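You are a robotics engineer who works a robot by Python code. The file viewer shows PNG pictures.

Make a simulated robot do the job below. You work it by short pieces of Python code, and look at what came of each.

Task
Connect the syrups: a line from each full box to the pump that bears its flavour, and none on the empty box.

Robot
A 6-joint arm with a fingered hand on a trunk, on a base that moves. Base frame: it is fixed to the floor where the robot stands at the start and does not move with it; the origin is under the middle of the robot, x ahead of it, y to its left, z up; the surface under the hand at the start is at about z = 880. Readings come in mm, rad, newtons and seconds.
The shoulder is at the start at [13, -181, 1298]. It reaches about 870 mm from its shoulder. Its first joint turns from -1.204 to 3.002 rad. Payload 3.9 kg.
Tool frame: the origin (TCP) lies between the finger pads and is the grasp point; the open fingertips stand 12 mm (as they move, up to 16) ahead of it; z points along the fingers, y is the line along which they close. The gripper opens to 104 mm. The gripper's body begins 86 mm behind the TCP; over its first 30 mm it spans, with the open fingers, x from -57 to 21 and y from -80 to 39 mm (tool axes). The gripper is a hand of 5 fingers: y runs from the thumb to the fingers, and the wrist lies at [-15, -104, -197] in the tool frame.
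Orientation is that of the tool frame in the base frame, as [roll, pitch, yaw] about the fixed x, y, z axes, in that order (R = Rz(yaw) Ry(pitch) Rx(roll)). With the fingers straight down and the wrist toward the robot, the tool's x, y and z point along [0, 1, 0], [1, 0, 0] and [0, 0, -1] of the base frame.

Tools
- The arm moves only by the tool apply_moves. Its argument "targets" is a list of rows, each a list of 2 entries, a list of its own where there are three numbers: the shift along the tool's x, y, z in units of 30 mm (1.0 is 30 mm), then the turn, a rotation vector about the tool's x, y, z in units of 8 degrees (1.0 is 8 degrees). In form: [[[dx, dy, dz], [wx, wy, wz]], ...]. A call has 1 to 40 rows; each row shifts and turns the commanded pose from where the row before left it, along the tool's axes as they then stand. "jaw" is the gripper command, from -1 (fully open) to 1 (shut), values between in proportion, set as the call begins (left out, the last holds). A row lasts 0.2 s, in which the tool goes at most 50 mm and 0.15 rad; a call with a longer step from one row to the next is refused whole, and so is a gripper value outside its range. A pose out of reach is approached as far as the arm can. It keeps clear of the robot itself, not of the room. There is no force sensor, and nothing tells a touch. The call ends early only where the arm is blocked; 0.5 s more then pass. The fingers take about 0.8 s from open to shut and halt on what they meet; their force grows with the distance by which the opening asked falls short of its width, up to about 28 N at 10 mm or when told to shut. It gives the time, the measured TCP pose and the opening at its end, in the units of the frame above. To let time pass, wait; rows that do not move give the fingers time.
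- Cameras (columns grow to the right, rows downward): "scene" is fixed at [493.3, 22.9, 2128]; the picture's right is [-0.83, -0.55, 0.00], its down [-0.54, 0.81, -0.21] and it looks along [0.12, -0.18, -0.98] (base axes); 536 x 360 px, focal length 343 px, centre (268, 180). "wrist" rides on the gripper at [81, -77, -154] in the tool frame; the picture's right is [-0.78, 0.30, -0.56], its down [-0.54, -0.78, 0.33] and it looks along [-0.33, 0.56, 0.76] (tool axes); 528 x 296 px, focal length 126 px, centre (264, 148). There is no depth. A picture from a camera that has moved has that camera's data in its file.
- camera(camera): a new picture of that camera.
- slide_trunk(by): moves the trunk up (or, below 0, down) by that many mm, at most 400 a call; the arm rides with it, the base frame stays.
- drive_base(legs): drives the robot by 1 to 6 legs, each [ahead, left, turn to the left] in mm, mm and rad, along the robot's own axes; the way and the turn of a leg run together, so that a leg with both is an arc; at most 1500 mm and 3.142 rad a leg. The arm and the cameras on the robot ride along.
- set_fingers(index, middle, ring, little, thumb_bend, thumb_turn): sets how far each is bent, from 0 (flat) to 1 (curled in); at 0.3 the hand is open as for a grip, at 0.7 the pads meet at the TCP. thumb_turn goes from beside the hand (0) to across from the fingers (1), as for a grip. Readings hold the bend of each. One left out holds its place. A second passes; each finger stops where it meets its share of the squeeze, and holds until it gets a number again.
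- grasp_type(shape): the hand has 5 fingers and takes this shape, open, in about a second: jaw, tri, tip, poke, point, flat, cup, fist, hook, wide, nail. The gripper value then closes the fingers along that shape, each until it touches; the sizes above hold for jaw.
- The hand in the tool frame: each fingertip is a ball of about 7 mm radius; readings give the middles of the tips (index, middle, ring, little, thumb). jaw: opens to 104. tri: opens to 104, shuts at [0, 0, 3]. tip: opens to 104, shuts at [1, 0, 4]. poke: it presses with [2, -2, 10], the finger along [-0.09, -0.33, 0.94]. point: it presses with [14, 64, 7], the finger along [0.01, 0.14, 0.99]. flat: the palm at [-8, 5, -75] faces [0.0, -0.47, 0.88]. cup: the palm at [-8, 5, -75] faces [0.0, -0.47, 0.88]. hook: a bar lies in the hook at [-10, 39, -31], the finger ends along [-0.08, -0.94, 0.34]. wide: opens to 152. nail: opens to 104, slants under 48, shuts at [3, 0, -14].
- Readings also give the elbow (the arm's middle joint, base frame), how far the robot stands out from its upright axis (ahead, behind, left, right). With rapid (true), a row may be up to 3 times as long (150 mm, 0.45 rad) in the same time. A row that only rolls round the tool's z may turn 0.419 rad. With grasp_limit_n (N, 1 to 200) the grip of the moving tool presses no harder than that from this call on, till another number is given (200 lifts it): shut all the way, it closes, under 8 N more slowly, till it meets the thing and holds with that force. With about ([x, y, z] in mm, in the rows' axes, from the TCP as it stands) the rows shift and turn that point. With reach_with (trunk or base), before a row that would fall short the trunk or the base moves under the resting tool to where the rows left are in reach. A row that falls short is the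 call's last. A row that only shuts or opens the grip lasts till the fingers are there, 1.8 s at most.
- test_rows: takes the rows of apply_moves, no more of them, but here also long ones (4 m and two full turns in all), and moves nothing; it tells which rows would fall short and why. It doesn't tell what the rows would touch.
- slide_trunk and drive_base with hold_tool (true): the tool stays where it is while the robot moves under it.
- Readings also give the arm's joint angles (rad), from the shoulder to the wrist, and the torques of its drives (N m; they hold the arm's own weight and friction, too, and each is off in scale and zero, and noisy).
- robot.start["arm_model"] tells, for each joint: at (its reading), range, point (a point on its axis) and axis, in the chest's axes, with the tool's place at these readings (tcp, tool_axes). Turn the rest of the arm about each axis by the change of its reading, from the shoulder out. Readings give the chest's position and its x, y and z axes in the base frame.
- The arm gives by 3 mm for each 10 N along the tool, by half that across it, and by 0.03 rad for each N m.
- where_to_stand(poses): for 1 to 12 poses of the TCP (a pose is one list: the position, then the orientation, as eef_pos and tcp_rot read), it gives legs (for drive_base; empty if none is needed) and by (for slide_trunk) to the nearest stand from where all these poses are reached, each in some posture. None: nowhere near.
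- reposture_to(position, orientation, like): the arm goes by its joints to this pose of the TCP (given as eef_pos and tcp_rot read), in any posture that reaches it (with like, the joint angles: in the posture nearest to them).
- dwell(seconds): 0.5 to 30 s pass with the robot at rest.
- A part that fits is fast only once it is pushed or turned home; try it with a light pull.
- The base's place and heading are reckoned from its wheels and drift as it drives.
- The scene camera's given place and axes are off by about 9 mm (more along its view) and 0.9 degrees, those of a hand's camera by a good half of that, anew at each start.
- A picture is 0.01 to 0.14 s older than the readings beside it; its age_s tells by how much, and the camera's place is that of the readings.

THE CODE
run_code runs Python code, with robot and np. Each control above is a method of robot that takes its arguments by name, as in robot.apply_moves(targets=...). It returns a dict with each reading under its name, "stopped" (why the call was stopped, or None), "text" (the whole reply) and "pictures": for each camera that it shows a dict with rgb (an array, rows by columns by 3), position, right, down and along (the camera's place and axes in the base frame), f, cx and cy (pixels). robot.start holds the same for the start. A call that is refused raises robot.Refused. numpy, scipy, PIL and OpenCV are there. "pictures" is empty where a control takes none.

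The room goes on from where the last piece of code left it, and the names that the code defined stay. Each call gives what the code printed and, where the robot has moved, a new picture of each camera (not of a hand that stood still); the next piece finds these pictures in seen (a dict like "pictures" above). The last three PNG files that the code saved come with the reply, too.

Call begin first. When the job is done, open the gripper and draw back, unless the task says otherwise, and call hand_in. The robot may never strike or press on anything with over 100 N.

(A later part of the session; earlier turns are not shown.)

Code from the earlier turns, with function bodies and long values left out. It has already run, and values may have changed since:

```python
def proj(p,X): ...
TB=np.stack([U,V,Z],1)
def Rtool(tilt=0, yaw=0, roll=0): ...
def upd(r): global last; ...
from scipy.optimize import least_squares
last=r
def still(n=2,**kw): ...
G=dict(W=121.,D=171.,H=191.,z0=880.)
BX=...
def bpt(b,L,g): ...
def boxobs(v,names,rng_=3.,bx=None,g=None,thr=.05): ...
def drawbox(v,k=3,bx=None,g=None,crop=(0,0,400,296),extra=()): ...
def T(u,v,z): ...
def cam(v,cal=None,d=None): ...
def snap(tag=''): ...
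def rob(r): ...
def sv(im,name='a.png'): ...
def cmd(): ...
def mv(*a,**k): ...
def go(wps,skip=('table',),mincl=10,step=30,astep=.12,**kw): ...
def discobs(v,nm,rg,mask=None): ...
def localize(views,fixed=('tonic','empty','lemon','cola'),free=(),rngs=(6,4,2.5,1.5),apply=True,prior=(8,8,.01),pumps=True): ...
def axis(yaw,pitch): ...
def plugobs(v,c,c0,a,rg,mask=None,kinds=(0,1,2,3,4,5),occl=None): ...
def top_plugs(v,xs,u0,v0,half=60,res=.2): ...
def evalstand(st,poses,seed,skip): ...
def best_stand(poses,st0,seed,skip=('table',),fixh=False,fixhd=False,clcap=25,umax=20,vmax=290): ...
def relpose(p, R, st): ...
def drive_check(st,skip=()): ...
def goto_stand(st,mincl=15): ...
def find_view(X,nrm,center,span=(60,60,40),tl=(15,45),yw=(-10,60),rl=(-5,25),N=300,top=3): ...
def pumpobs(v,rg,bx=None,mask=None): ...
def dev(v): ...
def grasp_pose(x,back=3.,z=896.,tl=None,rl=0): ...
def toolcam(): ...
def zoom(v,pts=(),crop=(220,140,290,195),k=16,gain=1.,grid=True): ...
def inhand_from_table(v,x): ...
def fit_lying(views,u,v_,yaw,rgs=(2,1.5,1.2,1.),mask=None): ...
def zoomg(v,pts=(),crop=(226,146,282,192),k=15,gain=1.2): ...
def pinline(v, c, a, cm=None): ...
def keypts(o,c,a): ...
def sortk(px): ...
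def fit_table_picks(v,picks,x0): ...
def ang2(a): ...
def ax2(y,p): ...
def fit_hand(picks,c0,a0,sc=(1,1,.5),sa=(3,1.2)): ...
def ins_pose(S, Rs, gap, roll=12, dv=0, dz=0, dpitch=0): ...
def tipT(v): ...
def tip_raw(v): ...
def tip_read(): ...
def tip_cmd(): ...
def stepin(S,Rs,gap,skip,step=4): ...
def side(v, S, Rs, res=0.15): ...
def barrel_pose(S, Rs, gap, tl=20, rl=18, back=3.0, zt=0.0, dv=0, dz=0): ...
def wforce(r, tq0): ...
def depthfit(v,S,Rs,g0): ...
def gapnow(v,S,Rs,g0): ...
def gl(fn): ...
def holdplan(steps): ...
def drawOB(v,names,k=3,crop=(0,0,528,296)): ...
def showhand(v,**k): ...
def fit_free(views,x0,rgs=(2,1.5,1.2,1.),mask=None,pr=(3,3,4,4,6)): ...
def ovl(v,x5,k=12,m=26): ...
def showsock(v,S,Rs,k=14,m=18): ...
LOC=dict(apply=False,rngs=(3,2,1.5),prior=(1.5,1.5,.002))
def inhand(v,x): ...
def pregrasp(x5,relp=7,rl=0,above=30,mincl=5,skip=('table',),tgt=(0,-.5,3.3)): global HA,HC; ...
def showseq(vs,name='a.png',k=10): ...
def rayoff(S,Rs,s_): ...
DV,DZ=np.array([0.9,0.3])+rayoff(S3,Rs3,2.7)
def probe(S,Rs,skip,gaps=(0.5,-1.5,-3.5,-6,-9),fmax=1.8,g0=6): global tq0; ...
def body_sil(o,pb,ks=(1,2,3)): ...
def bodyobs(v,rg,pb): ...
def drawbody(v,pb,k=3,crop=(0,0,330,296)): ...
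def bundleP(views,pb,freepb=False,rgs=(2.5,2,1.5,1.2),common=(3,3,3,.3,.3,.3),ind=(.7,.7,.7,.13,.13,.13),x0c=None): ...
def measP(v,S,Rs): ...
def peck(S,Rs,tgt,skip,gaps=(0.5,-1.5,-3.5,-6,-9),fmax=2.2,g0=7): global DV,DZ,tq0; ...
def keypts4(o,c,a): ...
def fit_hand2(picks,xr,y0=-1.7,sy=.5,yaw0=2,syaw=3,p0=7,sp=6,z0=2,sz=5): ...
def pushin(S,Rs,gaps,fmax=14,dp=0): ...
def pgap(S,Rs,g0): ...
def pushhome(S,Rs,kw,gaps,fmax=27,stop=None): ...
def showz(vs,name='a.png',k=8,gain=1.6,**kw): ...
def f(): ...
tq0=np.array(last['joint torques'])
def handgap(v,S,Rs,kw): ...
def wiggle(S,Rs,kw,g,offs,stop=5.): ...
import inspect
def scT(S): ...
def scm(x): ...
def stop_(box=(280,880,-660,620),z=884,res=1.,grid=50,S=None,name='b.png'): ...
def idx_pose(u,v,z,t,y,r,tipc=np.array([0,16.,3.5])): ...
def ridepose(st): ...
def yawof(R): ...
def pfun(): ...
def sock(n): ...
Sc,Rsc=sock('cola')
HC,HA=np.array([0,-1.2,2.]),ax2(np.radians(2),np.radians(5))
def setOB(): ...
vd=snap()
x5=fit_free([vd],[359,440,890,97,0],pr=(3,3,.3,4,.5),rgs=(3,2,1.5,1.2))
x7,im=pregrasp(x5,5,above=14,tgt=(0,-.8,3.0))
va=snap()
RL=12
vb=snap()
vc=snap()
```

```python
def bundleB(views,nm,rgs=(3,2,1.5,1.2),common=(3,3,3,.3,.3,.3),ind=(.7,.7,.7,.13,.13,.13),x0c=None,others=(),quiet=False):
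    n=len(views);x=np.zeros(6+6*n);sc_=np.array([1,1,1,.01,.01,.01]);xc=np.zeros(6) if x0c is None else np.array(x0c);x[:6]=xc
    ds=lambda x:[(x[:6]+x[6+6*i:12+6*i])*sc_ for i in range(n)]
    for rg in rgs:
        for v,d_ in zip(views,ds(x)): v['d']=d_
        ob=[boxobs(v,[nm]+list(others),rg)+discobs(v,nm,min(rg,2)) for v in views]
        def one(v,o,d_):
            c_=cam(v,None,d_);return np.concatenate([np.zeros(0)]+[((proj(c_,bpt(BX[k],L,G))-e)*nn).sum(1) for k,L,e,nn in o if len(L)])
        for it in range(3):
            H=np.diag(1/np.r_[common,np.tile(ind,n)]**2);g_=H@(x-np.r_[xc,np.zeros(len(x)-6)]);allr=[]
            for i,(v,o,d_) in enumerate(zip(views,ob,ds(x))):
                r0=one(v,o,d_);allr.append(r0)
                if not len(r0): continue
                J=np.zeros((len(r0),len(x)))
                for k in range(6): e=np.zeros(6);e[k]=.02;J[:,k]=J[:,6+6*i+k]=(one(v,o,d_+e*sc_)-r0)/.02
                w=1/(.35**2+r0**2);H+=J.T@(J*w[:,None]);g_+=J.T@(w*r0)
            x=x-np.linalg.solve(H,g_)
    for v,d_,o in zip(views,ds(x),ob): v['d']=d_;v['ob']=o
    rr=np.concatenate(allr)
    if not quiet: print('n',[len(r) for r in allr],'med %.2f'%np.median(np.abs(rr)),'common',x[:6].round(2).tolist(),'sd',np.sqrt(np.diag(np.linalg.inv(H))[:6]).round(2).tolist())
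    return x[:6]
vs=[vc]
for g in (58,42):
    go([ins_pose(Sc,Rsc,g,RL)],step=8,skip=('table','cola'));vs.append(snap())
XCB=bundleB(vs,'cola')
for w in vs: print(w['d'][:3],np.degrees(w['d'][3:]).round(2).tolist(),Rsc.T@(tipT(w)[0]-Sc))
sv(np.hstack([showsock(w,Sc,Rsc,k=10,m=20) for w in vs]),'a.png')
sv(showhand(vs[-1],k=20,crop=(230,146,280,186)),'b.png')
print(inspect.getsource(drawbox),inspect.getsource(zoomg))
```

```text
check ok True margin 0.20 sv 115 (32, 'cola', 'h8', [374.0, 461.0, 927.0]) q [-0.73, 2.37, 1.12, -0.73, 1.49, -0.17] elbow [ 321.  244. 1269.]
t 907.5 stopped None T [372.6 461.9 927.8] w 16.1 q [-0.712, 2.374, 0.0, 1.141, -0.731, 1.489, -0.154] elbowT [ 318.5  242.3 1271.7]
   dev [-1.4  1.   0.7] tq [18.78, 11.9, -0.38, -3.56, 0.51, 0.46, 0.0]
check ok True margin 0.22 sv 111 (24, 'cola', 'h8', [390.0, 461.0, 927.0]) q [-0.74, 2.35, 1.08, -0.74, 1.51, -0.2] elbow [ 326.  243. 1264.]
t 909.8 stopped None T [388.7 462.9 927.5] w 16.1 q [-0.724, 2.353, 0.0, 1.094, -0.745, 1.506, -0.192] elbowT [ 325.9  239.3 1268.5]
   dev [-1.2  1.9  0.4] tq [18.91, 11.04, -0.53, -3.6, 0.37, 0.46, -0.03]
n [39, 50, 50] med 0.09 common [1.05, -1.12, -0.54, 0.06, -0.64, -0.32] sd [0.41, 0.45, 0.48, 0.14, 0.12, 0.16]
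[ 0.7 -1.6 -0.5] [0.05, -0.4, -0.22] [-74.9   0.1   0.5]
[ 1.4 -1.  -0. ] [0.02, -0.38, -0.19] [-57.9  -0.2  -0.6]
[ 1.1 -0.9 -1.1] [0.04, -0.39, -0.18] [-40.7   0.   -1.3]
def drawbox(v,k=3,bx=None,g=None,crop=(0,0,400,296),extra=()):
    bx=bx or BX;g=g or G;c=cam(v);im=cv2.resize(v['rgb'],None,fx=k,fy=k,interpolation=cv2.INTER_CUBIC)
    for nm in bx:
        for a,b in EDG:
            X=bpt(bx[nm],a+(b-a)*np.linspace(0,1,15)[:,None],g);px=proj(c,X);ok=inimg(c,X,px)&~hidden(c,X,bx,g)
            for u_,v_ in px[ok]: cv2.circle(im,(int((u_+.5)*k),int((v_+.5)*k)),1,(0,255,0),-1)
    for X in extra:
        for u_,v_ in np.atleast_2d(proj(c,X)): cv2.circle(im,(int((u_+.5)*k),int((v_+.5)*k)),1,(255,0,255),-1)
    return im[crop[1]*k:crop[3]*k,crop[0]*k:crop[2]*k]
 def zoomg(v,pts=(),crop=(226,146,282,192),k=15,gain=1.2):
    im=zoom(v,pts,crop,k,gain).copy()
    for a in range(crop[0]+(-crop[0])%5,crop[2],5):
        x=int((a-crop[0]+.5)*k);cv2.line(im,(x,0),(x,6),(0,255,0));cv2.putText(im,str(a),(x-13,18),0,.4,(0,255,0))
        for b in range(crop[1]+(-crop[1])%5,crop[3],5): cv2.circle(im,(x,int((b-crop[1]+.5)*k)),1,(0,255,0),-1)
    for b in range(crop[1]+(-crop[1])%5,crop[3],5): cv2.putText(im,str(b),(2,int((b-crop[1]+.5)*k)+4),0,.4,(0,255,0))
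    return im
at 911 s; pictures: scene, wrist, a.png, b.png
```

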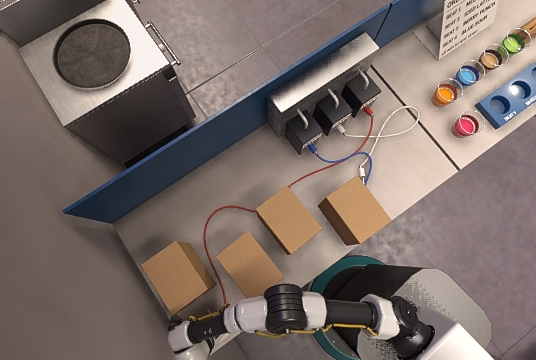

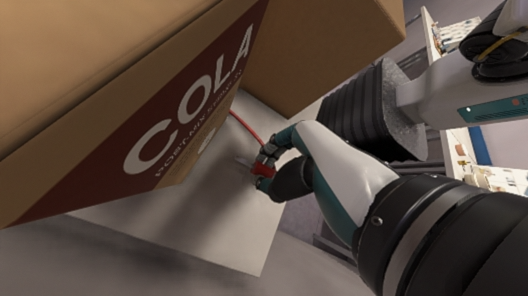

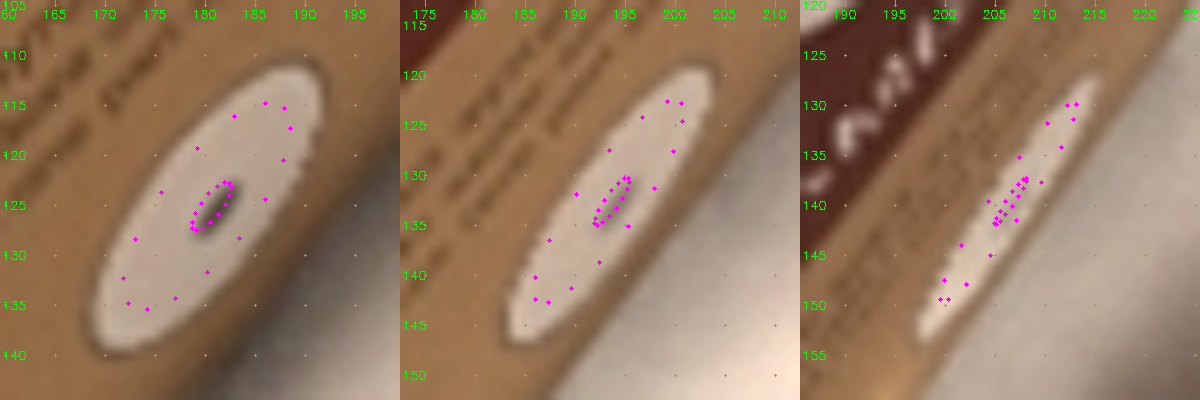

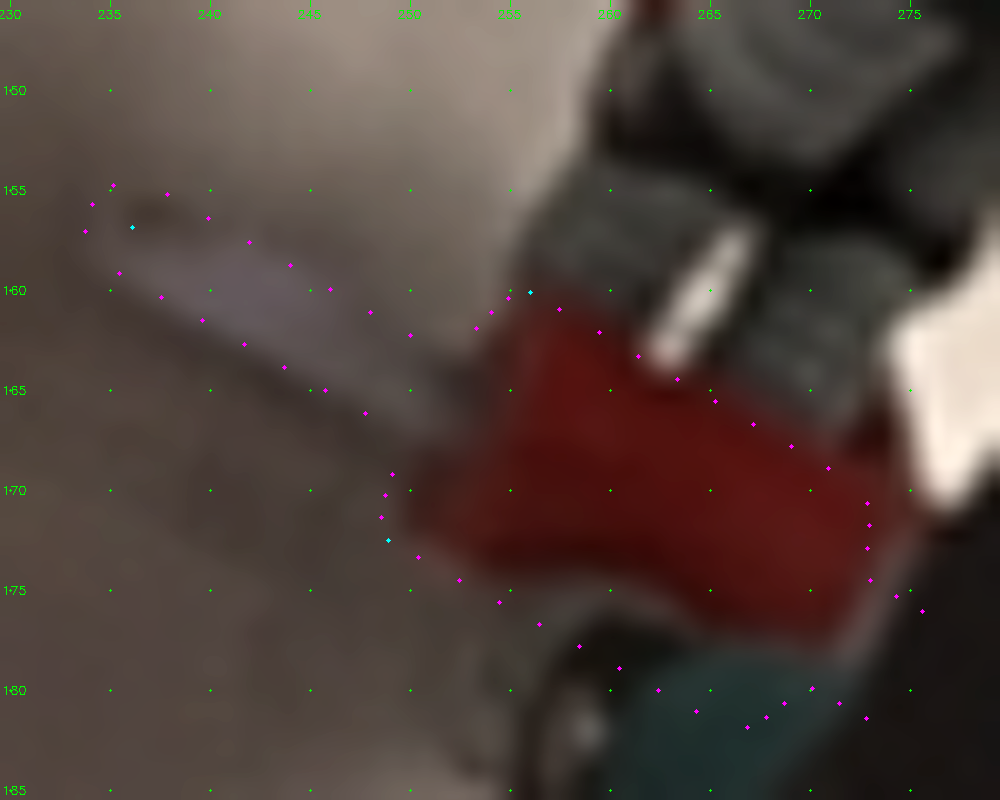

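```python
def enh(v,crop=(230,148,262,178),k=16,lohi=None):
    w=dict(v);a=v['rgb'].astype(float);sub=a[crop[1]:crop[3],crop[0]:crop[2]-8];l,h=lohi or (np.percentile(sub,1),np.percentile(sub,96))
    w['rgb']=np.clip((a-l)/(h-l)*255/1.2,0,255).astype(np.uint8);return showhand(w,k=k,crop=crop)
ims=[enh(w) for w in (vb,vs[0],vs[1],vs[2])]
sv(np.vstack([np.hstack(ims[:2]),np.hstack(ims[2:])]),'a.png')
```

```text
at 911 s; pictures: a.png
```

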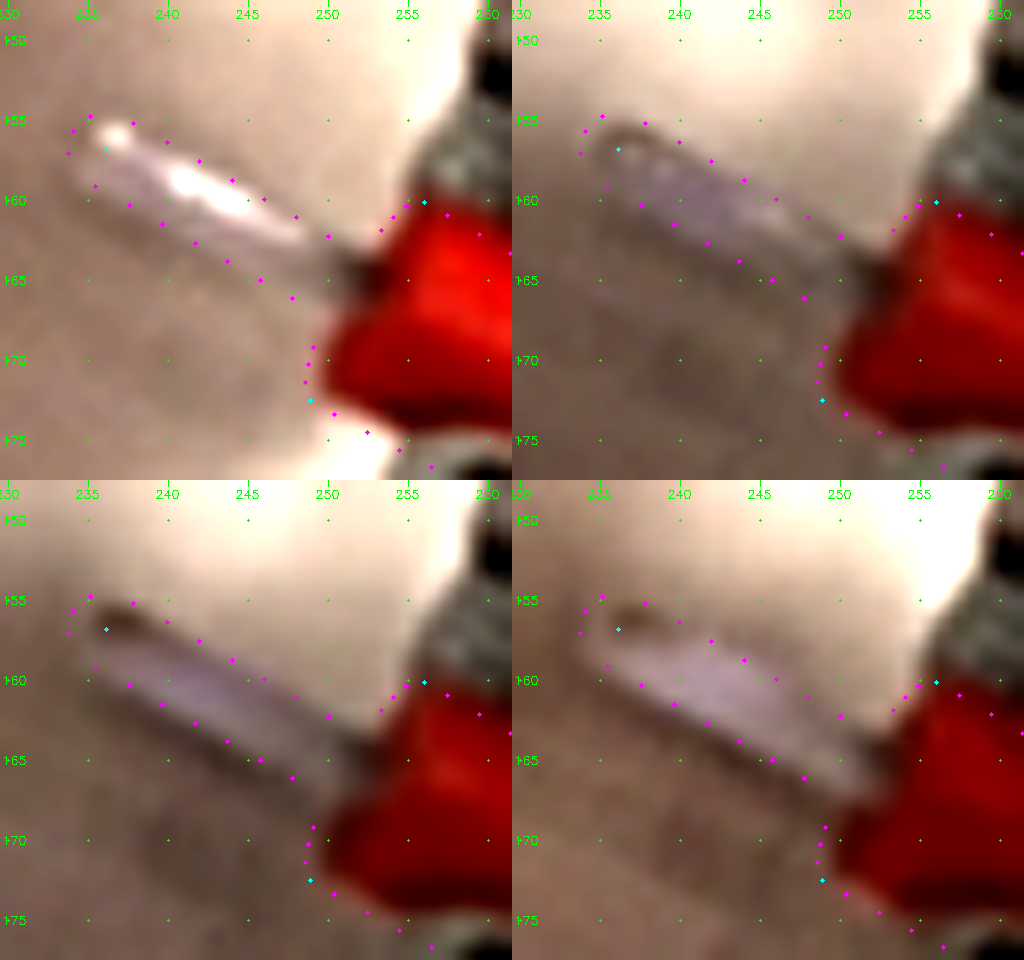

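```python
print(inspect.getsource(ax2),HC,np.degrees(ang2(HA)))
for y0_ in (0,1.3):
    HC_,HA_=fit_hand2(np.array([[236.4,157.2],[256.0,159.7],[249.6,172.4]]),273.3,y0=-.6,sy=.6,yaw0=y0_,syaw=1.3,p0=5,sp=2.,z0=3,sz=1.5)
print('prior tip',HC+HA*44.65)
```

```text
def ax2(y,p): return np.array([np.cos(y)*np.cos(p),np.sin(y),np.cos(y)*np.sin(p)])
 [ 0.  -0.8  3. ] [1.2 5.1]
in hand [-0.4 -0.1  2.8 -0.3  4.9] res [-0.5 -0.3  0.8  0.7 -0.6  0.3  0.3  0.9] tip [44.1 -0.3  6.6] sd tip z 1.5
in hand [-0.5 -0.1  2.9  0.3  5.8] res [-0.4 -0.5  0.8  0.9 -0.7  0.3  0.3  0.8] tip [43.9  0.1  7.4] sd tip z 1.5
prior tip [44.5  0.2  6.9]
at 911 s; pictures: none, as the robot has not moved
```

```python
HC,HA=np.array([-.45,-.1,2.85]),ax2(0.,np.radians(5.3))
CUR='cola'
def measB(v,S,Rs):
    bundleB([v],CUR,rgs=(4,2.5,1.5),common=(.6,.6,.4,.04,.04,.05),ind=(.8,.8,.8,.07,.07,.07),x0c=XCB,quiet=True)
    return Rs.T@(tipT(v)[0]-S)
MEAS=measB;BIAS=np.array([-.5,.5]);skc=('table','cola')
go([ins_pose(Sc,Rsc,24,RL,*BIAS)],step=8,skip=skc);v=snap();print(MEAS(v,Sc,Rsc),[(k,len(L)) for k,L,_,_ in v['ob']])
sv(drawbox(v,k=2,crop=(0,0,528,296)),'a.png')
```

```text
check ok True margin 0.24 sv 105 (22, 'cola', 'h8', [408.0, 461.0, 928.0]) q [-0.76, 2.33, 1.01, -0.74, 1.53, -0.24] elbow [ 331.  242. 1256.]
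t 912.5 stopped None T [407.9 463.7 928.5] w 16.1 q [-0.745, 2.334, 0.0, 1.03, -0.744, 1.532, -0.225] elbowT [ 332.4  241.2 1261.6]
   dev [-0.5  2.3  0.9] tq [19.08, 11.48, -0.38, -3.34, 0.33, 0.31, 0.07]
[-22.8  -1.    1.4] [('cola', 29)]
at 913 s; pictures: scene, wrist, a.png
```

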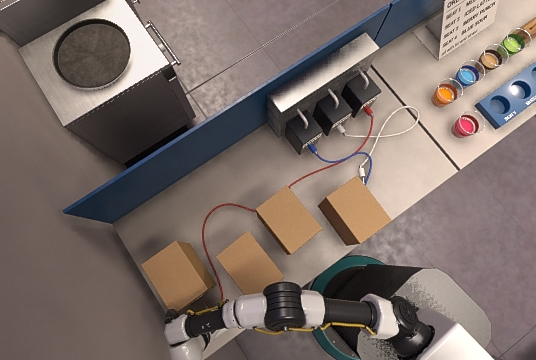

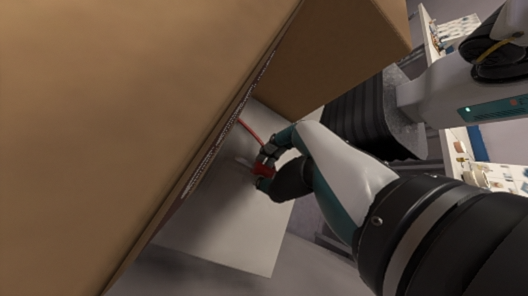

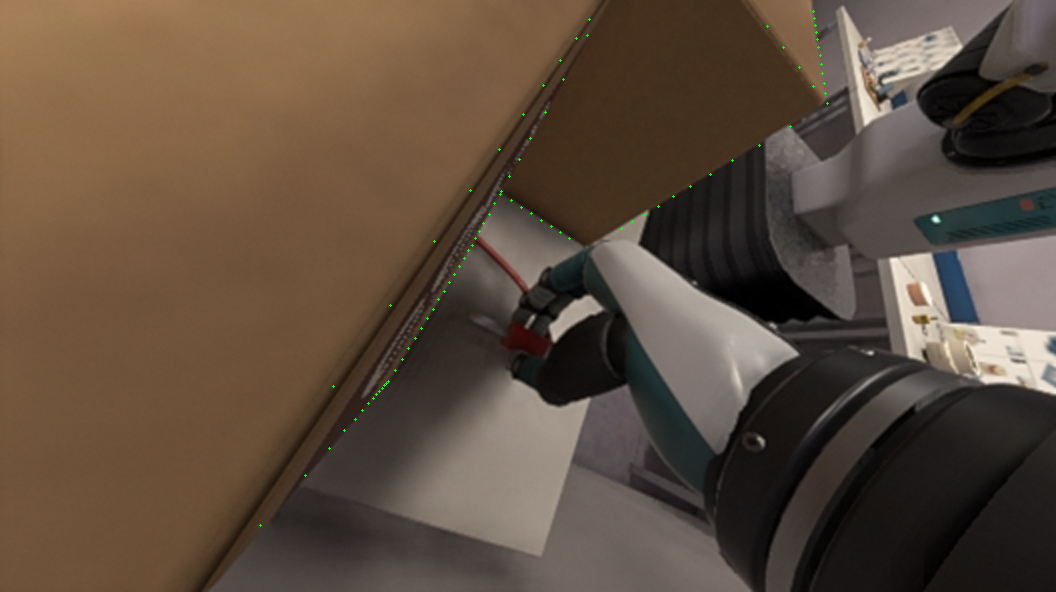

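```python
def refit_other(views,k,rgs=(2.5,1.5)):
    b0=BX[k].copy()
    for rg in rgs:
        ob=[boxobs(v,[k],rg) for v in views]
        f=lambda x:np.r_[rob(np.concatenate([((proj(cam(v),bpt(b0+x*[1,1,.01],L,G))-e)*n).sum(1) for v,o in zip(views,ob) for _,L,e,n in o if len(L)])/.35),x/3]
        o=least_squares(f,np.zeros(3));BX[k]=b0+o.x*[1,1,.01]
    print(k,o.x,len(o.fun))
def measB(v,S,Rs):
    bundleB([v],REF[0],others=REF[1:],rgs=(2.5,1.5),common=(.2,.2,.2,.03,.03,.03),ind=(.8,.8,.7,.08,.08,.08),x0c=XCB,quiet=True)
    return Rs.T@(tipT(v)[0]-S)
refit_other(vs,'empty');REF=['empty'];MEAS=measB
for w in vs+[v]:
    w2=dict(w);print(MEAS(w2,Sc,Rsc),[(k,len(L)) for k,L,_,_ in w2['ob']],w2['d'][:3])
```

```text
empty [ 1.3 -0.   0.2] 60
[-75.2   0.7   0.5] [('empty', 19)] [ 0.9 -1.1 -0.5]
[-58.3   0.4   0.1] [('empty', 22)] [ 1.4 -0.6  0.7]
[-41.3   0.6   0.5] [('empty', 25)] [ 1.  -0.5  0.7]
[-22.3   0.1   1.7] [('empty', 23)] [ 2.1 -1.1 -0.6]
at 913 s; pictures: none, as the robot has not moved
```

```python
BIAS=np.array([-.6,-.4])
ok,vv=peck(Sc,Rsc,(0,0),skc,g0=8,gaps=(0,-2,-4.5,-7.5));print(ok,DV,DZ)
sv(np.hstack([showhand(w,k=10,crop=(226,142,286,190)) for w in (vv[1],vv[-1])]),'a.png')
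```

```text
check ok True margin 0.25 sv 100 (21, 'cola', 'h8', [421.0, 461.0, 927.0]) q [-0.78, 2.31, 0.97, -0.75, 1.54, -0.27] elbow [ 336.  242. 1251.]
t 915.3 stopped None T [422.3 462.4 928. ] w 16.0 q [-0.764, 2.316, 0.0, 0.979, -0.749, 1.546, -0.265] elbowT [ 334.3  242.  1253.9]
   dev [-2.1  1.   1.3] tq [18.64, 11.51, -0.34, -3.52, 0.42, 0.41, 0.06]
  at [-7.2 -1.3  0.4]
t 916.8 stopped None T [426.  464.1 927.1] w 16.0 q [-0.773, 2.318, 0.0, 0.963, -0.744, 1.55, -0.274] elbowT [ 333.2  241.1 1251.5]
   dev [-1.3  1.6  0.7] tq [18.5, 11.09, -0.51, -3.78, 0.39, 0.43, -0.03]
  at [-4.6 -0.5  0.4]
t 918.6 stopped None T [431.1 464.9 927.3] w 16.0 q [-0.782, 2.314, 0.0, 0.944, -0.744, 1.555, -0.29] elbowT [ 335.9  243.9 1249.9]
   dev [-1.2  2.2  1.1] tq [19.48, 11.28, -0.51, -3.58, 0.32, 0.31, 0.08]
   gap 0 F [-0.4 -0.3 -0. ] tip [0.5 1.4 0.7]
t 919.3 stopped None T [432.9 464.6 926.3] w 16.0 q [-0.787, 2.311, 0.0, 0.934, -0.744, 1.557, -0.297] elbowT [ 338.3  239.4 1248.5]
   dev [-1.5  1.8  0.1] tq [18.41, 12.16, -0.43, -4.01, 0.42, 0.36, -0.03]
   gap -2 F [-0.  -0.5 -0.6] tip [3.1 0.5 0. ]
t 920.9 stopped None T [435.4 465.  927.5] w 16.0 q [-0.791, 2.309, 0.0, 0.925, -0.744, 1.56, -0.304] elbowT [ 337.7  241.2 1248.5]
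   dev [-1.5  2.2  1.3] tq [18.45, 12.04, -0.58, -3.89, 0.44, 0.34, -0.07]
   gap -4.5 F [ 0.1 -0.6 -0.2] tip [ 6.1  1.1 -3. ]
t 921.6 stopped None T [437.6 465.5 927.6] w 16.0 q [-0.794, 2.307, 0.0, 0.915, -0.744, 1.562, -0.311] elbowT [ 334.9  242.3 1245.3]
   dev [-2.2  2.7  1.4] tq [18.34, 11.14, -0.53, -3.94, 0.32, 0.3, -0.03]
   gap -7.5 F [-0.5 -0.4  0.3] tip [ 9.1  1.4 -0.9]
True 0.6067231772307218 -0.8698524554165488
at 922 s; pictures: scene, wrist, a.png
```

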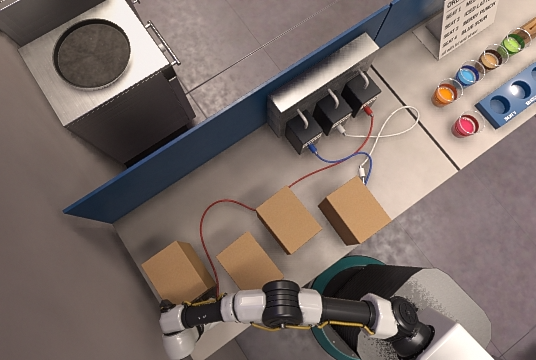

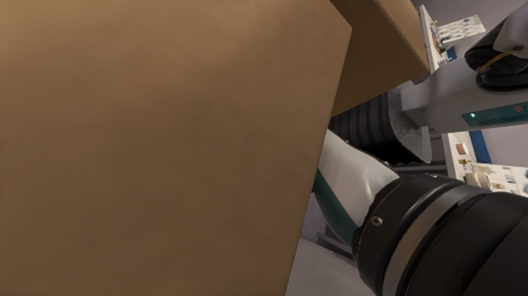

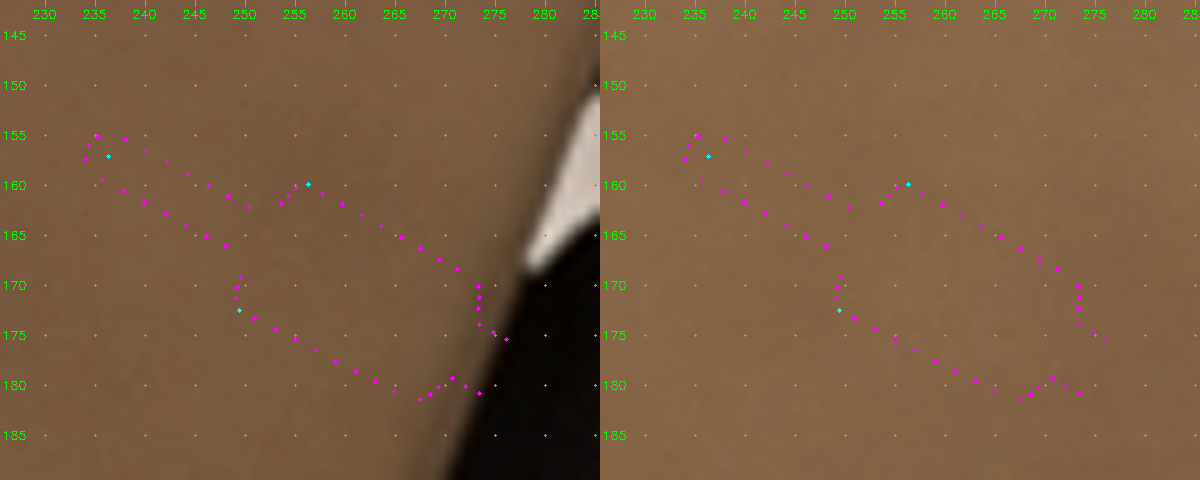

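```python
DV-=.5
vv=pushin(Sc,Rsc,(-11,-14,-17,-19.5,-22),fmax=6)
print(last['fingertips'])
_=stop_((280,700,250,620),res=.5)
```

```text
t 922.4 stopped None T [440.4 465.  927.4] w 16.1 q [-0.798, 2.304, 0.0, 0.904, -0.744, 1.566, -0.321] elbowT [ 336.8  238.7 1243.4]
   dev [-2.9  2.6  1.2] tq [18.36, 10.51, -0.5, -4.37, -0.05, 0.17, 0.02]
   gap -11 F [-2.2 -0.3  0.4] tip [10.7  0.2  0.3] [9.1, 14.5, 4.2] [-0.4, -14.6, 2.0]
t 923.2 stopped None T [442.2 464.2 928.3] w 16.1 q [-0.805, 2.302, 0.0, 0.89, -0.738, 1.571, -0.33] elbowT [ 336.1  245.9 1246. ]
   dev [-4.1  1.8  2.1] tq [18.49, 10.09, -0.45, -5.08, -0.64, -0.15, 0.13]
   gap -14 F [-5.2 -0.7  0.5] tip [13.4  1.3 -1.9] [9.1, 14.5, 4.2] [-0.4, -14.6, 2.0]
t 924.1 stopped None T [446.8 463.7 927.4] w 16.1 q [-0.806, 2.299, 0.0, 0.881, -0.742, 1.573, -0.337] elbowT [ 338.7  241.4 1242. ]
   dev [-2.6  1.3  1.2] tq [19.4, 10.19, -0.47, -4.61, -0.53, -0.01, 0.1]
   gap -17 F [-4.4 -0.3  0.3] tip [17.7  1.3 -1. ] [9.1, 14.5, 4.2] [-0.6, -15.0, 2.0]
t 924.7 stopped None T [448.2 463.5 927.4] w 16.1 q [-0.812, 2.299, 0.0, 0.873, -0.74, 1.576, -0.344] elbowT [ 337.4  241.1 1242.6]
   dev [-3.6  1.1  1.2] tq [18.49, 10.17, -0.52, -4.96, -0.52, -0.04, 0.12]
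   gap -19.5 F [-4.6 -0.4  0.2] tip [17.6 -0.4 -0. ] [9.1, 14.5, 4.2] [0.3, -15.0, 2.3]
t 925.6 stopped None T [450.2 464.4 927.2] w 16.1 q [-0.817, 2.297, 0.0, 0.864, -0.74, 1.578, -0.349] elbowT [ 339.6  245.3 1242.1]
   dev [-4.2  1.9  1. ] tq [18.1, 10.48, -0.51, -5.25, -1.41, -0.44, 0.35]
   gap -22 F [-8.6 -0.3  1.6] tip [20.6 -0.1 -0.1] [9.1, 14.5, 4.2] [-0.5, -14.7, 1.4]
FORCE
[[9.1, 14.5, 4.2], [-7.9, 14.9, 4.5], [-25.7, -4.1, -65.9], [-36.9, -5.9, -69.8], [-0.5, -14.7, 1.4]]
at 926 s; pictures: scene, wrist, b.png
```

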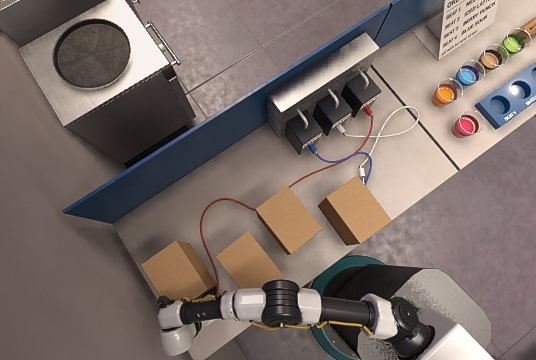

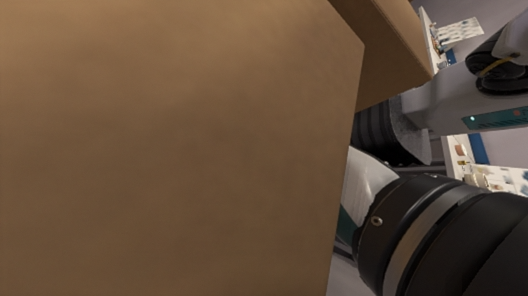

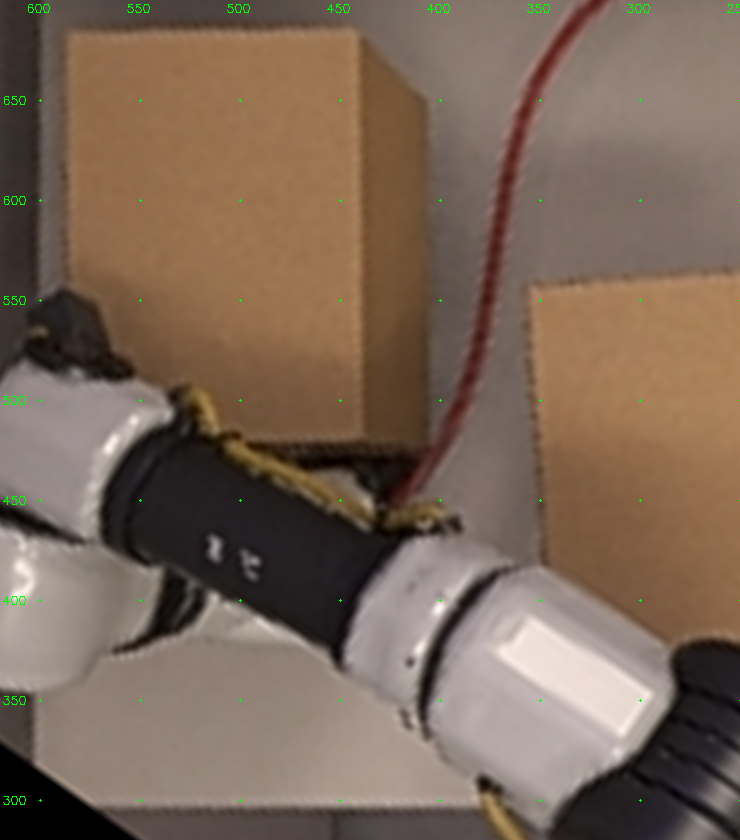

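```python
mv([ins_pose(Sc,Rsc,-18.5,RL,DV,DZ)],step=2,test=False);print(Rsc.T@wforce(last,tq0))
still(3,jaw=.45)
p,R=cmd()
mv([(p-R[:,2]*28,R),(p-R[:,2]*35+TB@[-45,0,0],Rsc@Rtool(20,0,14) if False else Rtool(20,0,14))],step=8,test=False)
v=snap();localize([v],free=('cola',),apply=False,rngs=(3,2,1.5),prior=(1,1,.002))
sv(side(v,Sc,Rsc),'a.png')
```

```text
t 926.3 stopped None T [449.6 464.3 927.3] w 16.1 q [-0.81, 2.299, 0.0, 0.876, -0.747, 1.573, -0.337] elbowT [ 337.6  239.  1247.2]
   dev [-1.2  1.9  1.1] tq [18.98, 10.28, -0.52, -4.29, -0.45, 0.11, 0.2]
[-3.9  0.2  0.5]
t 928.0 stopped None T [449.6 464.7 927. ] w 27.5 q [-0.81, 2.3, 0.0, 0.878, -0.747, 1.571, -0.335] elbowT [ 334.6  241.9 1241.8]
t 930.6 stopped None T [402.2 457.9 961. ] w 27.5 q [-0.634, 2.405, 0.0, 1.194, -0.92, 1.504, 0.096] elbowT [ 311.7  231.9 1289.9]
   dev [-0.5  2.7  0.7] tq [18.6, 11.23, -0.4, -3.57, 0.36, 0.43, -0.08]
loc n 88 med 0.10 corr [ 0.5 -0.1] yaw 0.02 {'cola': ([476.7, 464.4], 1.1)}
at 931 s; pictures: scene, wrist, a.png
```

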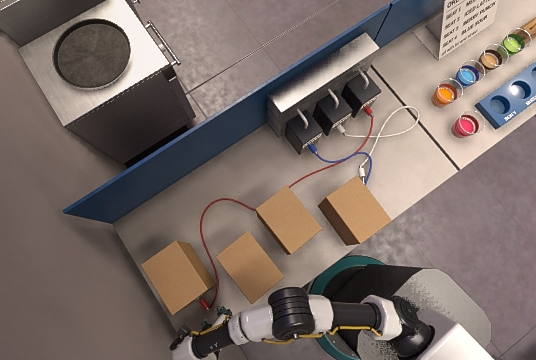

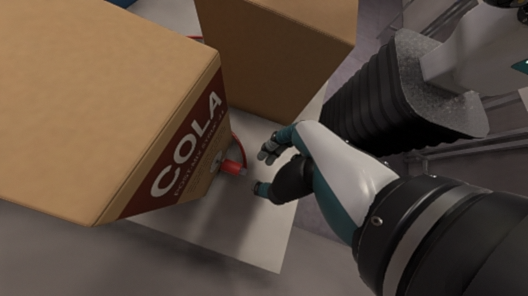

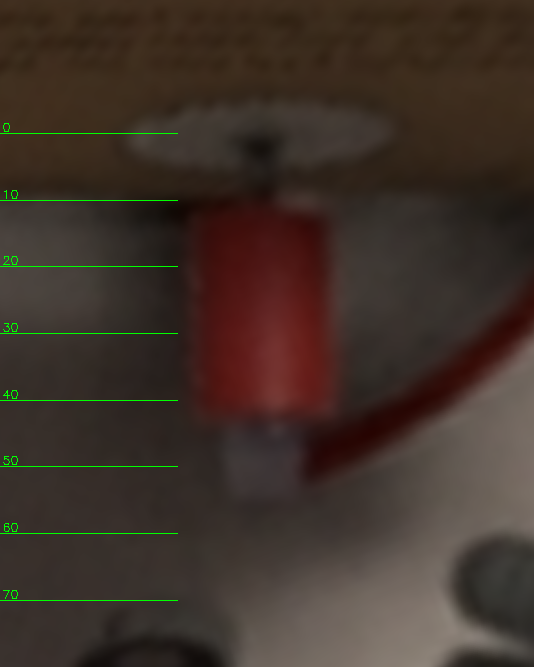

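```python
BX['cola']=np.array([476.8,463.2,np.radians(.5)]);setOB()
upd(robot.grasp_type(shape='tip'));still(2,jaw=.5)
kwc=dict(tl=27,rl=14,back=3,zt=3,dv=0,dz=0)
p,R=barrel_pose(Sc,Rsc,11,**kwc)
go([(p-R[:,2]*28,R)],step=10,skip=skc)
v=snap();XC2=bundleB([v],'cola',others=('empty',),x0c=XCB,common=(1,1,1,.1,.1,.1));print(dev(v))
x5=fit_free([v],np.r_[Sc-Rsc[:,0]*(11+14.65),.5,0],pr=(2,2,.3,1,.5));print(Rsc.T@(x5[:3]-Sc))
sv(side(v,Sc,Rsc),'a.png')
```

```text
t 931.5 stopped None T [402.2 457.8 960.9] w 93.6 q [-0.634, 2.405, 0.0, 1.192, -0.918, 1.506, 0.094] elbowT [ 311.7  231.9 1289.9]
t 934.0 stopped None T [402.2 457.8 960.9] w 26.2 q [-0.634, 2.405, 0.0, 1.192, -0.918, 1.506, 0.094] elbowT [ 311.7  231.9 1289.9]
check ok True margin 0.17 sv 119 (48, 'left', 'w1', [434.0, 456.0, 951.0]) q [-0.69, 2.39, 1.14, -1.01, 1.49, 0.13] elbow [ 316.  244. 1279.]
t 935.2 stopped None T [432.4 457.5 952.5] w 25.5 q [-0.686, 2.402, 0.0, 1.152, -1.007, 1.491, 0.141] elbowT [ 314.2  240.5 1282.1]
   dev [-1.7  1.3  1.4] tq [19.4, 11.25, -0.54, -3.31, 0.08, 0.31, 0.03]
n [87] med 0.16 common [-0.52, -0.65, 0.22, 0.09, -0.48, -0.34] sd [0.58, 0.58, 0.58, 0.09, 0.08, 0.08]
(array([ 0.4, -0.2,  1.5]), array([-0. , -0.2, -0.1]))
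plug3d [451.7 463.3 924.3   0.4   0. ] n 15 med 0.24
[-25.1   0.3   0. ]
at 935 s; pictures: scene, wrist, a.png
```

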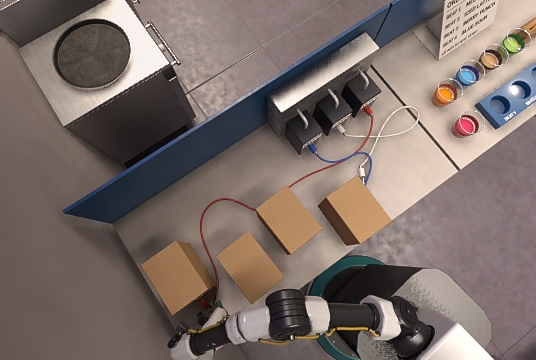

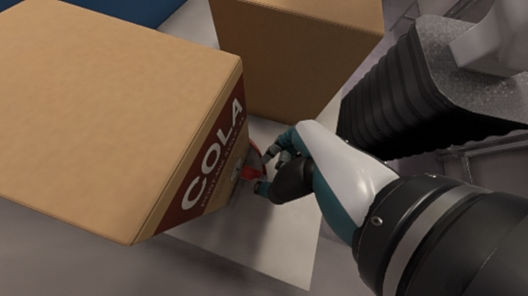

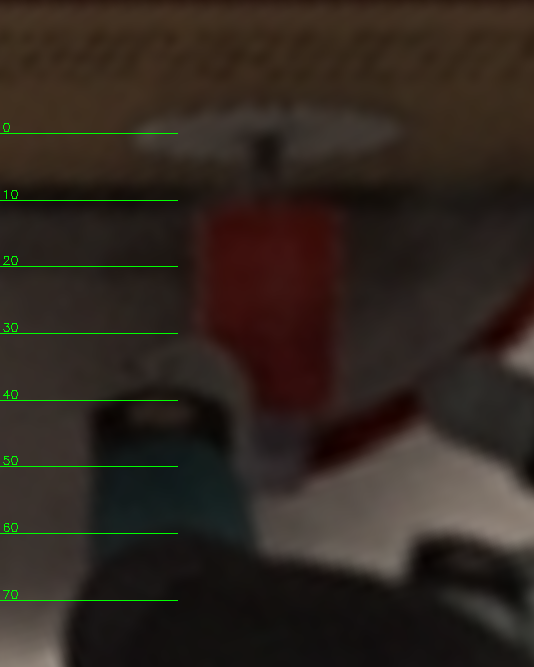

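```python
XCB=XC2.copy();REF=['cola','empty']
kwc=dict(tl=27,rl=14,back=3,zt=3,dv=.3,dz=-1.)
go([barrel_pose(Sc,Rsc,10.5,**kwc)],step=6,skip=skc)
v=snap();MEAS(v,Sc,Rsc);print(dev(v));C=cam(v);print('barrel in tool',C['R'].T@(x5[:3]-C['p']))
tq0=np.array(last['joint torques'])
still(4,jaw=.92);print('F',Rsc.T@wforce(last,tq0),last['fingertips'])
v2=snap();MEAS(v2,Sc,Rsc);print(dev(v2))
sv(np.hstack([side(w,Sc,Rsc) for w in (v,v2)]),'a.png')
```

```text
check ok True margin 0.18 sv 113 (41, 'cola', 'h8', [447.0, 463.0, 926.0]) q [-0.78, 2.39, 1.07, -0.98, 1.44, 0.1] elbow [ 316.  255. 1261.]
t 936.5 stopped None T [446.4 464.7 927.1] w 25.5 q [-0.775, 2.398, 0.0, 1.079, -0.979, 1.447, 0.106] elbowT [ 314.6  251.7 1263.6]
   dev [-0.9  2.1  1.2] tq [20.38, 10.18, -0.46, -3.34, 0.01, 0.28, 0.01]
(array([0.6, 1. , 2. ]), array([ 0.1, -0.3, -0.2]))
barrel in tool [1.9 1.2 4.8]
t 938.3 stopped None T [446.2 464.4 927. ] w 13.2 q [-0.773, 2.398, 0.0, 1.082, -0.981, 1.447, 0.108] elbowT [ 311.5  252.6 1266.6]
F [ 1.5  0.7 -0.4] [[1.3, 14.2, 3.8], [-9.2, -3.3, -58.2], [-25.0, -6.2, -65.6], [-37.0, -5.7, -69.6], [0.6, -14.3, 2.8]]
(array([0.6, 0.6, 1.7]), array([ 0.2, -0.3, -0.2]))
at 938 s; pictures: scene, wrist, a.png
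```

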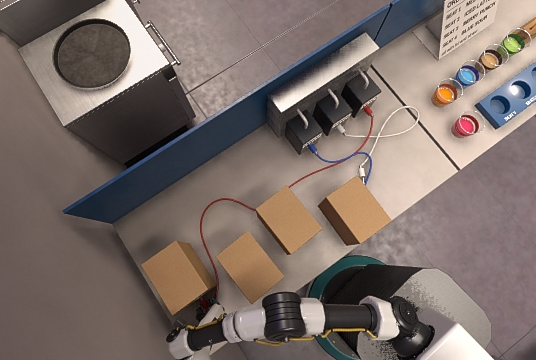

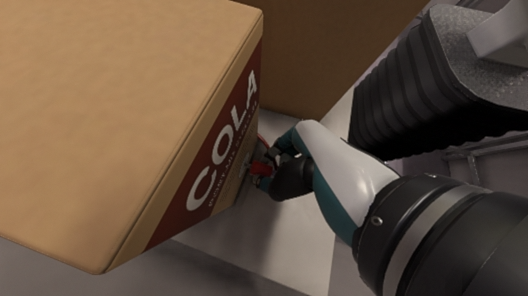

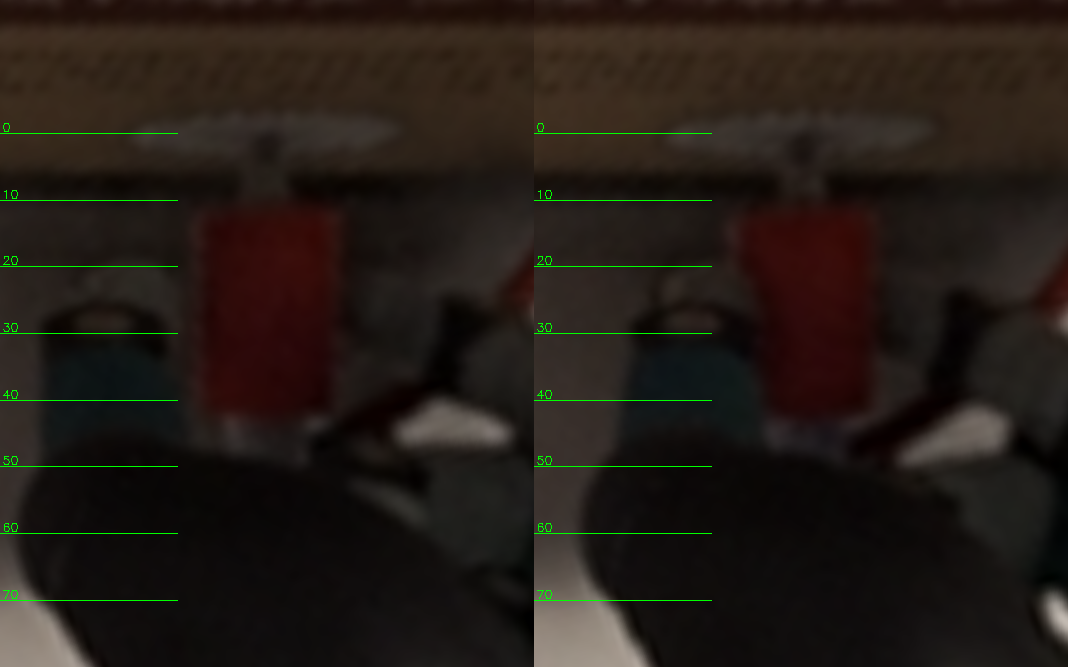

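```python
def boxshift(v,nm):
    b0=BX[nm].copy();b=b0.copy()
    for rg in (6,3,1.5):
        ob=boxobs(v,[nm],rg,bx={**BX,nm:b})
        f=lambda x:np.r_[rob(np.concatenate([((proj(cam(v),bpt(b0+x*[1,1,.01],L,G))-e)*n).sum(1) for _,L,e,n in ob if len(L)])/.4),x/[10,2,1]]
        x=least_squares(f,(b-b0)/[1,1,.01]).x;b=b0+x*[1,1,.01]
    return x
def pushB(S,Rs,kw,gaps,nm,fmax=22):
    vs=[]
    for g in gaps:
        mv([barrel_pose(S,Rs,g,**kw)],step=3,test=False);F=Rs.T@wforce(last,tq0);v=snap();MEAS(v,S,Rs);vs.append(v)
        sh=boxshift(v,nm);print('  cmd',g,'F',F,'hand gap %.1f'%handgap(v,S,Rs,kw),'box shift',sh)
        if -F[0]>fmax or sh[0]>3: break
    return vs
REF=['empty'];print(boxshift(v2,'cola'))
vs=pushB(Sc,Rsc,kwc,(8,6,4,2,0),'cola')
sv(np.hstack([side(w,Sc,Rsc) for w in (vs[1],vs[-1])]),'a.png')
```

```text
[-0.  -0.2  0.3]
t 938.7 stopped None T [446.3 464.3 927. ] w 13.6 q [-0.773, 2.396, 0.0, 1.079, -0.979, 1.447, 0.106] elbowT [ 316.4  251.  1261.4]
   dev [-3.5  1.7  1.1] tq [20.19, 9.18, -0.41, -3.78, -0.8, 0.49, 0.03]
  cmd 8 F [-3.5  1.4  0.2] hand gap 9.6 box shift [ 0.1 -0.1  0.4]
t 939.2 stopped None T [447.1 464.4 927.3] w 13.4 q [-0.775, 2.395, 0.0, 1.073, -0.979, 1.449, 0.101] elbowT [ 316.4  251.  1261.4]
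   dev [-4.8  1.7  1.4] tq [19.18, 9.0, -0.4, -4.64, -1.11, 0.32, 0.07]
  cmd 6 F [-5.3  0.8  0.3] hand gap 9.2 box shift [-0.1 -0.2  0.6]
t 939.8 stopped None T [446.3 463.9 928.6] w 13.0 q [-0.777, 2.391, 0.0, 1.068, -0.977, 1.45, 0.093] elbowT [ 317.3  250.2 1261.4]
   dev [-7.5  1.2  2.7] tq [19.14, 8.08, -0.46, -5.53, -2.24, 0.24, 0.25]
  cmd 4 F [-10.5   1.3   0.4] hand gap 8.4 box shift [-1.1 -2.   0.7]
t 940.5 stopped None T [448.9 464.5 927. ] w 13.0 q [-0.777, 2.389, 0.0, 1.066, -0.977, 1.45, 0.089] elbowT [ 315.9  254.1 1264.4]
   dev [-6.9  1.8  1.1] tq [18.66, 7.18, -0.55, -5.63, -2.71, 0.15, 0.37]
  cmd 2 F [-13.    1.7   1.7] hand gap 8.0 box shift [-0.5 -0.2  0.4]
t 940.9 stopped None T [448.7 464.  927.4] w 13.0 q [-0.777, 2.388, 0.0, 1.061, -0.977, 1.452, 0.084] elbowT [ 315.   250.3 1262.7]
   dev [-9.1  1.3  1.5] tq [20.17, 6.82, -0.37, -6.01, -3.63, 0.3, 0.47]
  cmd 0 F [-16.6   2.7   0.5] hand gap 7.4 box shift [-0.2 -0.2  0.5]
at 941 s; pictures: scene, wrist, a.png
```

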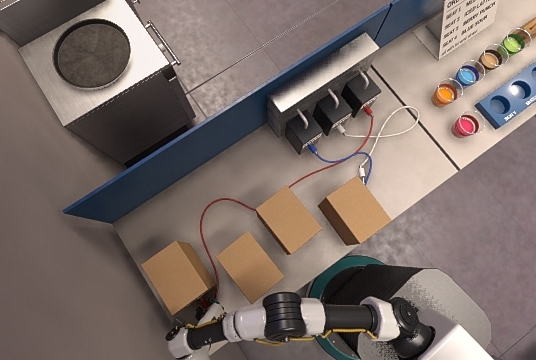

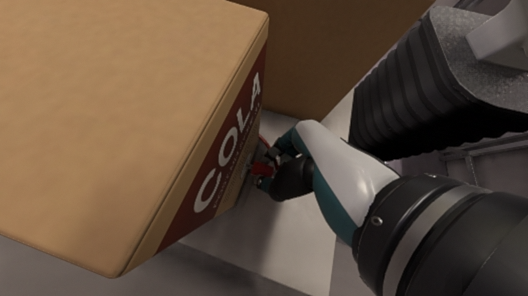

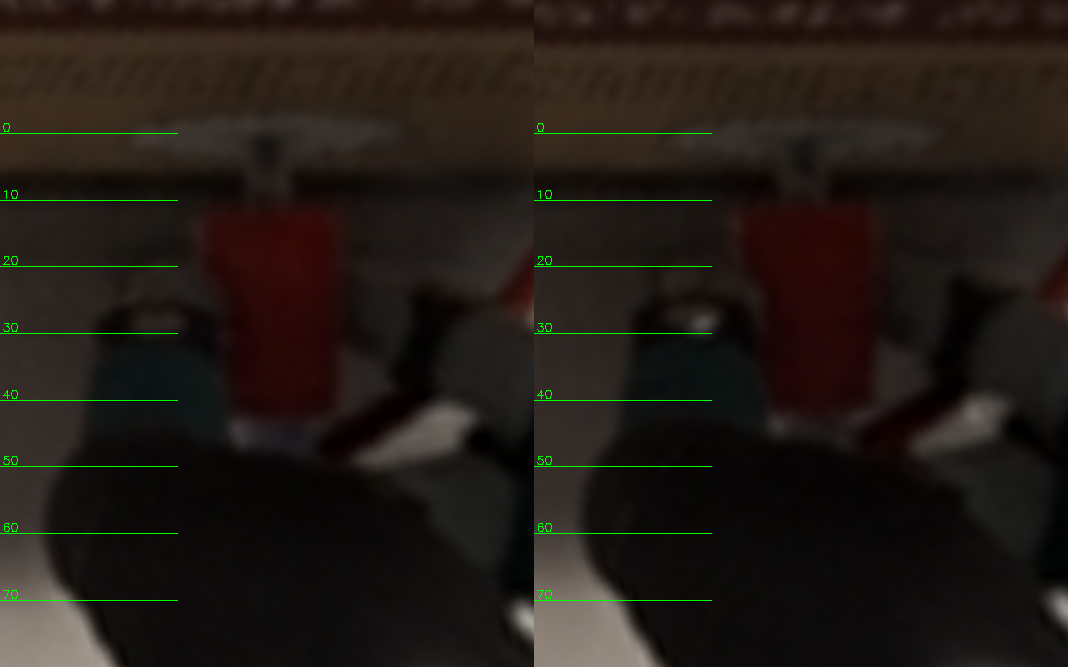

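```python
for a,b in [(1.5,0),(3,0)]:
    k2=dict(kwc,dv=kwc['dv']+a,dz=kwc['dz']+b);vs=pushB(Sc,Rsc,k2,(0,),'cola')
    if handgap(vs[-1],Sc,Rsc,kwc)<5: break
sv(np.clip(side(vs[-1],Sc,Rsc)*2.,0,255).astype(np.uint8),'a.png')
```

```text
t 941.4 stopped None T [449.9 464.1 927.4] w 13.0 q [-0.784, 2.389, 0.0, 1.052, -0.972, 1.454, 0.08] elbowT [ 311.8  251.2 1258.9]
   dev [-7.9 -0.1  1.5] tq [19.2, 7.98, -0.35, -6.63, -3.33, -0.15, 0.4]
  cmd 0 F [-15.7   0.5   0.5] hand gap 6.3 box shift [-0.  -0.1  0.2]
t 942.0 stopped None T [453.  466.3 927.5] w 13.0 q [-0.792, 2.393, 0.0, 1.038, -0.967, 1.456, 0.073] elbowT [ 317.4  256.2 1260.5]
   dev [-4.8  0.6  1.6] tq [20.48, 9.69, -0.42, -5.72, -2.38, -0.38, 0.32]
  cmd 0 F [-11.2  -1.2  -0.1] hand gap 3.8 box shift [0.2 0.7 0.3]
at 942 s; pictures: scene, wrist, a.png
```

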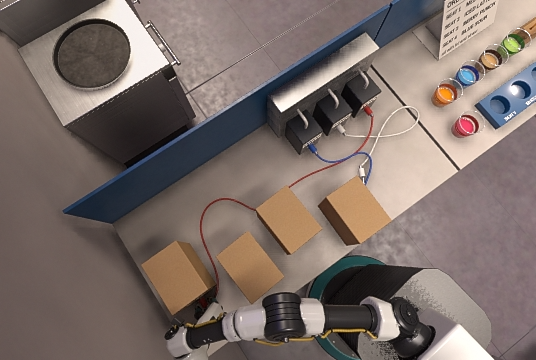

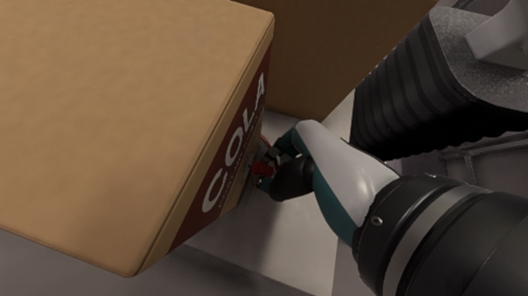

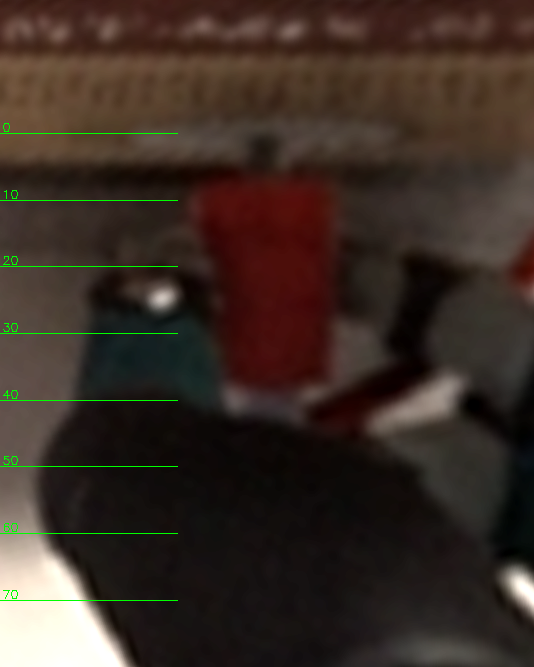

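```python
k2=dict(kwc,dv=kwc['dv']+2.5)
vs=pushB(Sc,Rsc,k2,(-2,-4,-6,-8,-10,-11.5),'cola',fmax=15.5)
sv(np.clip(np.hstack([side(w,Sc,Rsc) for w in vs[-2:]])*2.,0,255).astype(np.uint8),'a.png')
```

```text
t 942.4 stopped None T [453.4 466.1 928.3] w 13.2 q [-0.792, 2.389, 0.0, 1.038, -0.97, 1.456, 0.072] elbowT [ 314.2  252.7 1257.3]
   dev [-6.3  0.9  2.4] tq [20.82, 8.49, -0.49, -5.82, -2.48, -0.39, 0.23]
  cmd -2 F [-11.8  -1.1   0.6] hand gap 3.0 box shift [0.1 0.5 0.5]
t 943.0 stopped None T [454.7 466.  927.3] w 13.3 q [-0.791, 2.386, 0.0, 1.037, -0.974, 1.456, 0.068] elbowT [ 316.9  253.7 1262. ]
   dev [-7.1  0.7  1.4] tq [20.39, 8.29, -0.46, -6.12, -2.48, -0.27, 0.29]
  cmd -4 F [-11.8  -0.7  -0.1] hand gap 1.6 box shift [-0.6  0.4  0.5]
t 943.6 stopped None T [457.  465.5 927.9] w 13.3 q [-0.794, 2.382, 0.0, 1.028, -0.974, 1.457, 0.059] elbowT [ 316.2  252.7 1257. ]
   dev [-6.8  0.3  2. ] tq [19.69, 8.34, -0.52, -6.06, -2.45, -0.22, 0.27]
  cmd -6 F [-11.7  -0.3   0.3] hand gap -0.9 box shift [-0.2 -0.2  0.5]
t 944.1 stopped None T [459.5 465.6 928.1] w 13.3 q [-0.794, 2.381, 0.0, 1.025, -0.976, 1.457, 0.056] elbowT [ 317.9  250.5 1258.9]
   dev [-6.3  0.4  2.2] tq [19.76, 7.88, -0.33, -6.1, -2.62, -0.21, 0.3]
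  cmd -8 F [-12.5  -0.    0.6] hand gap -3.1 box shift [-0.3 -0.6  0.4]
t 944.6 stopped None T [459.8 465.9 928.2] w 13.2 q [-0.798, 2.379, 0.0, 1.019, -0.974, 1.457, 0.052] elbowT [ 318.4  255.6 1257.4]
   dev [-7.9  0.6  2.3] tq [19.88, 8.71, -0.4, -6.78, -3.2, -0.44, 0.38]
  cmd -10 F [-15.1  -0.7  -0.1] hand gap -3.8 box shift [ 0.2 -0.3  0.4]
t 944.9 stopped None T [459.7 466.2 927.6] w 13.4 q [-0.798, 2.379, 0.0, 1.016, -0.972, 1.457, 0.049] elbowT [ 318.5  255.9 1256.2]
   dev [-9.5  0.8  1.7] tq [18.9, 6.72, -0.35, -7.0, -3.67, -0.55, 0.41]
  cmd -11.5 F [-17.9  -0.2   2.1] hand gap -3.9 box shift [-0.1 -0.5  0.4]
at 945 s; pictures: scene, wrist, a.png
```

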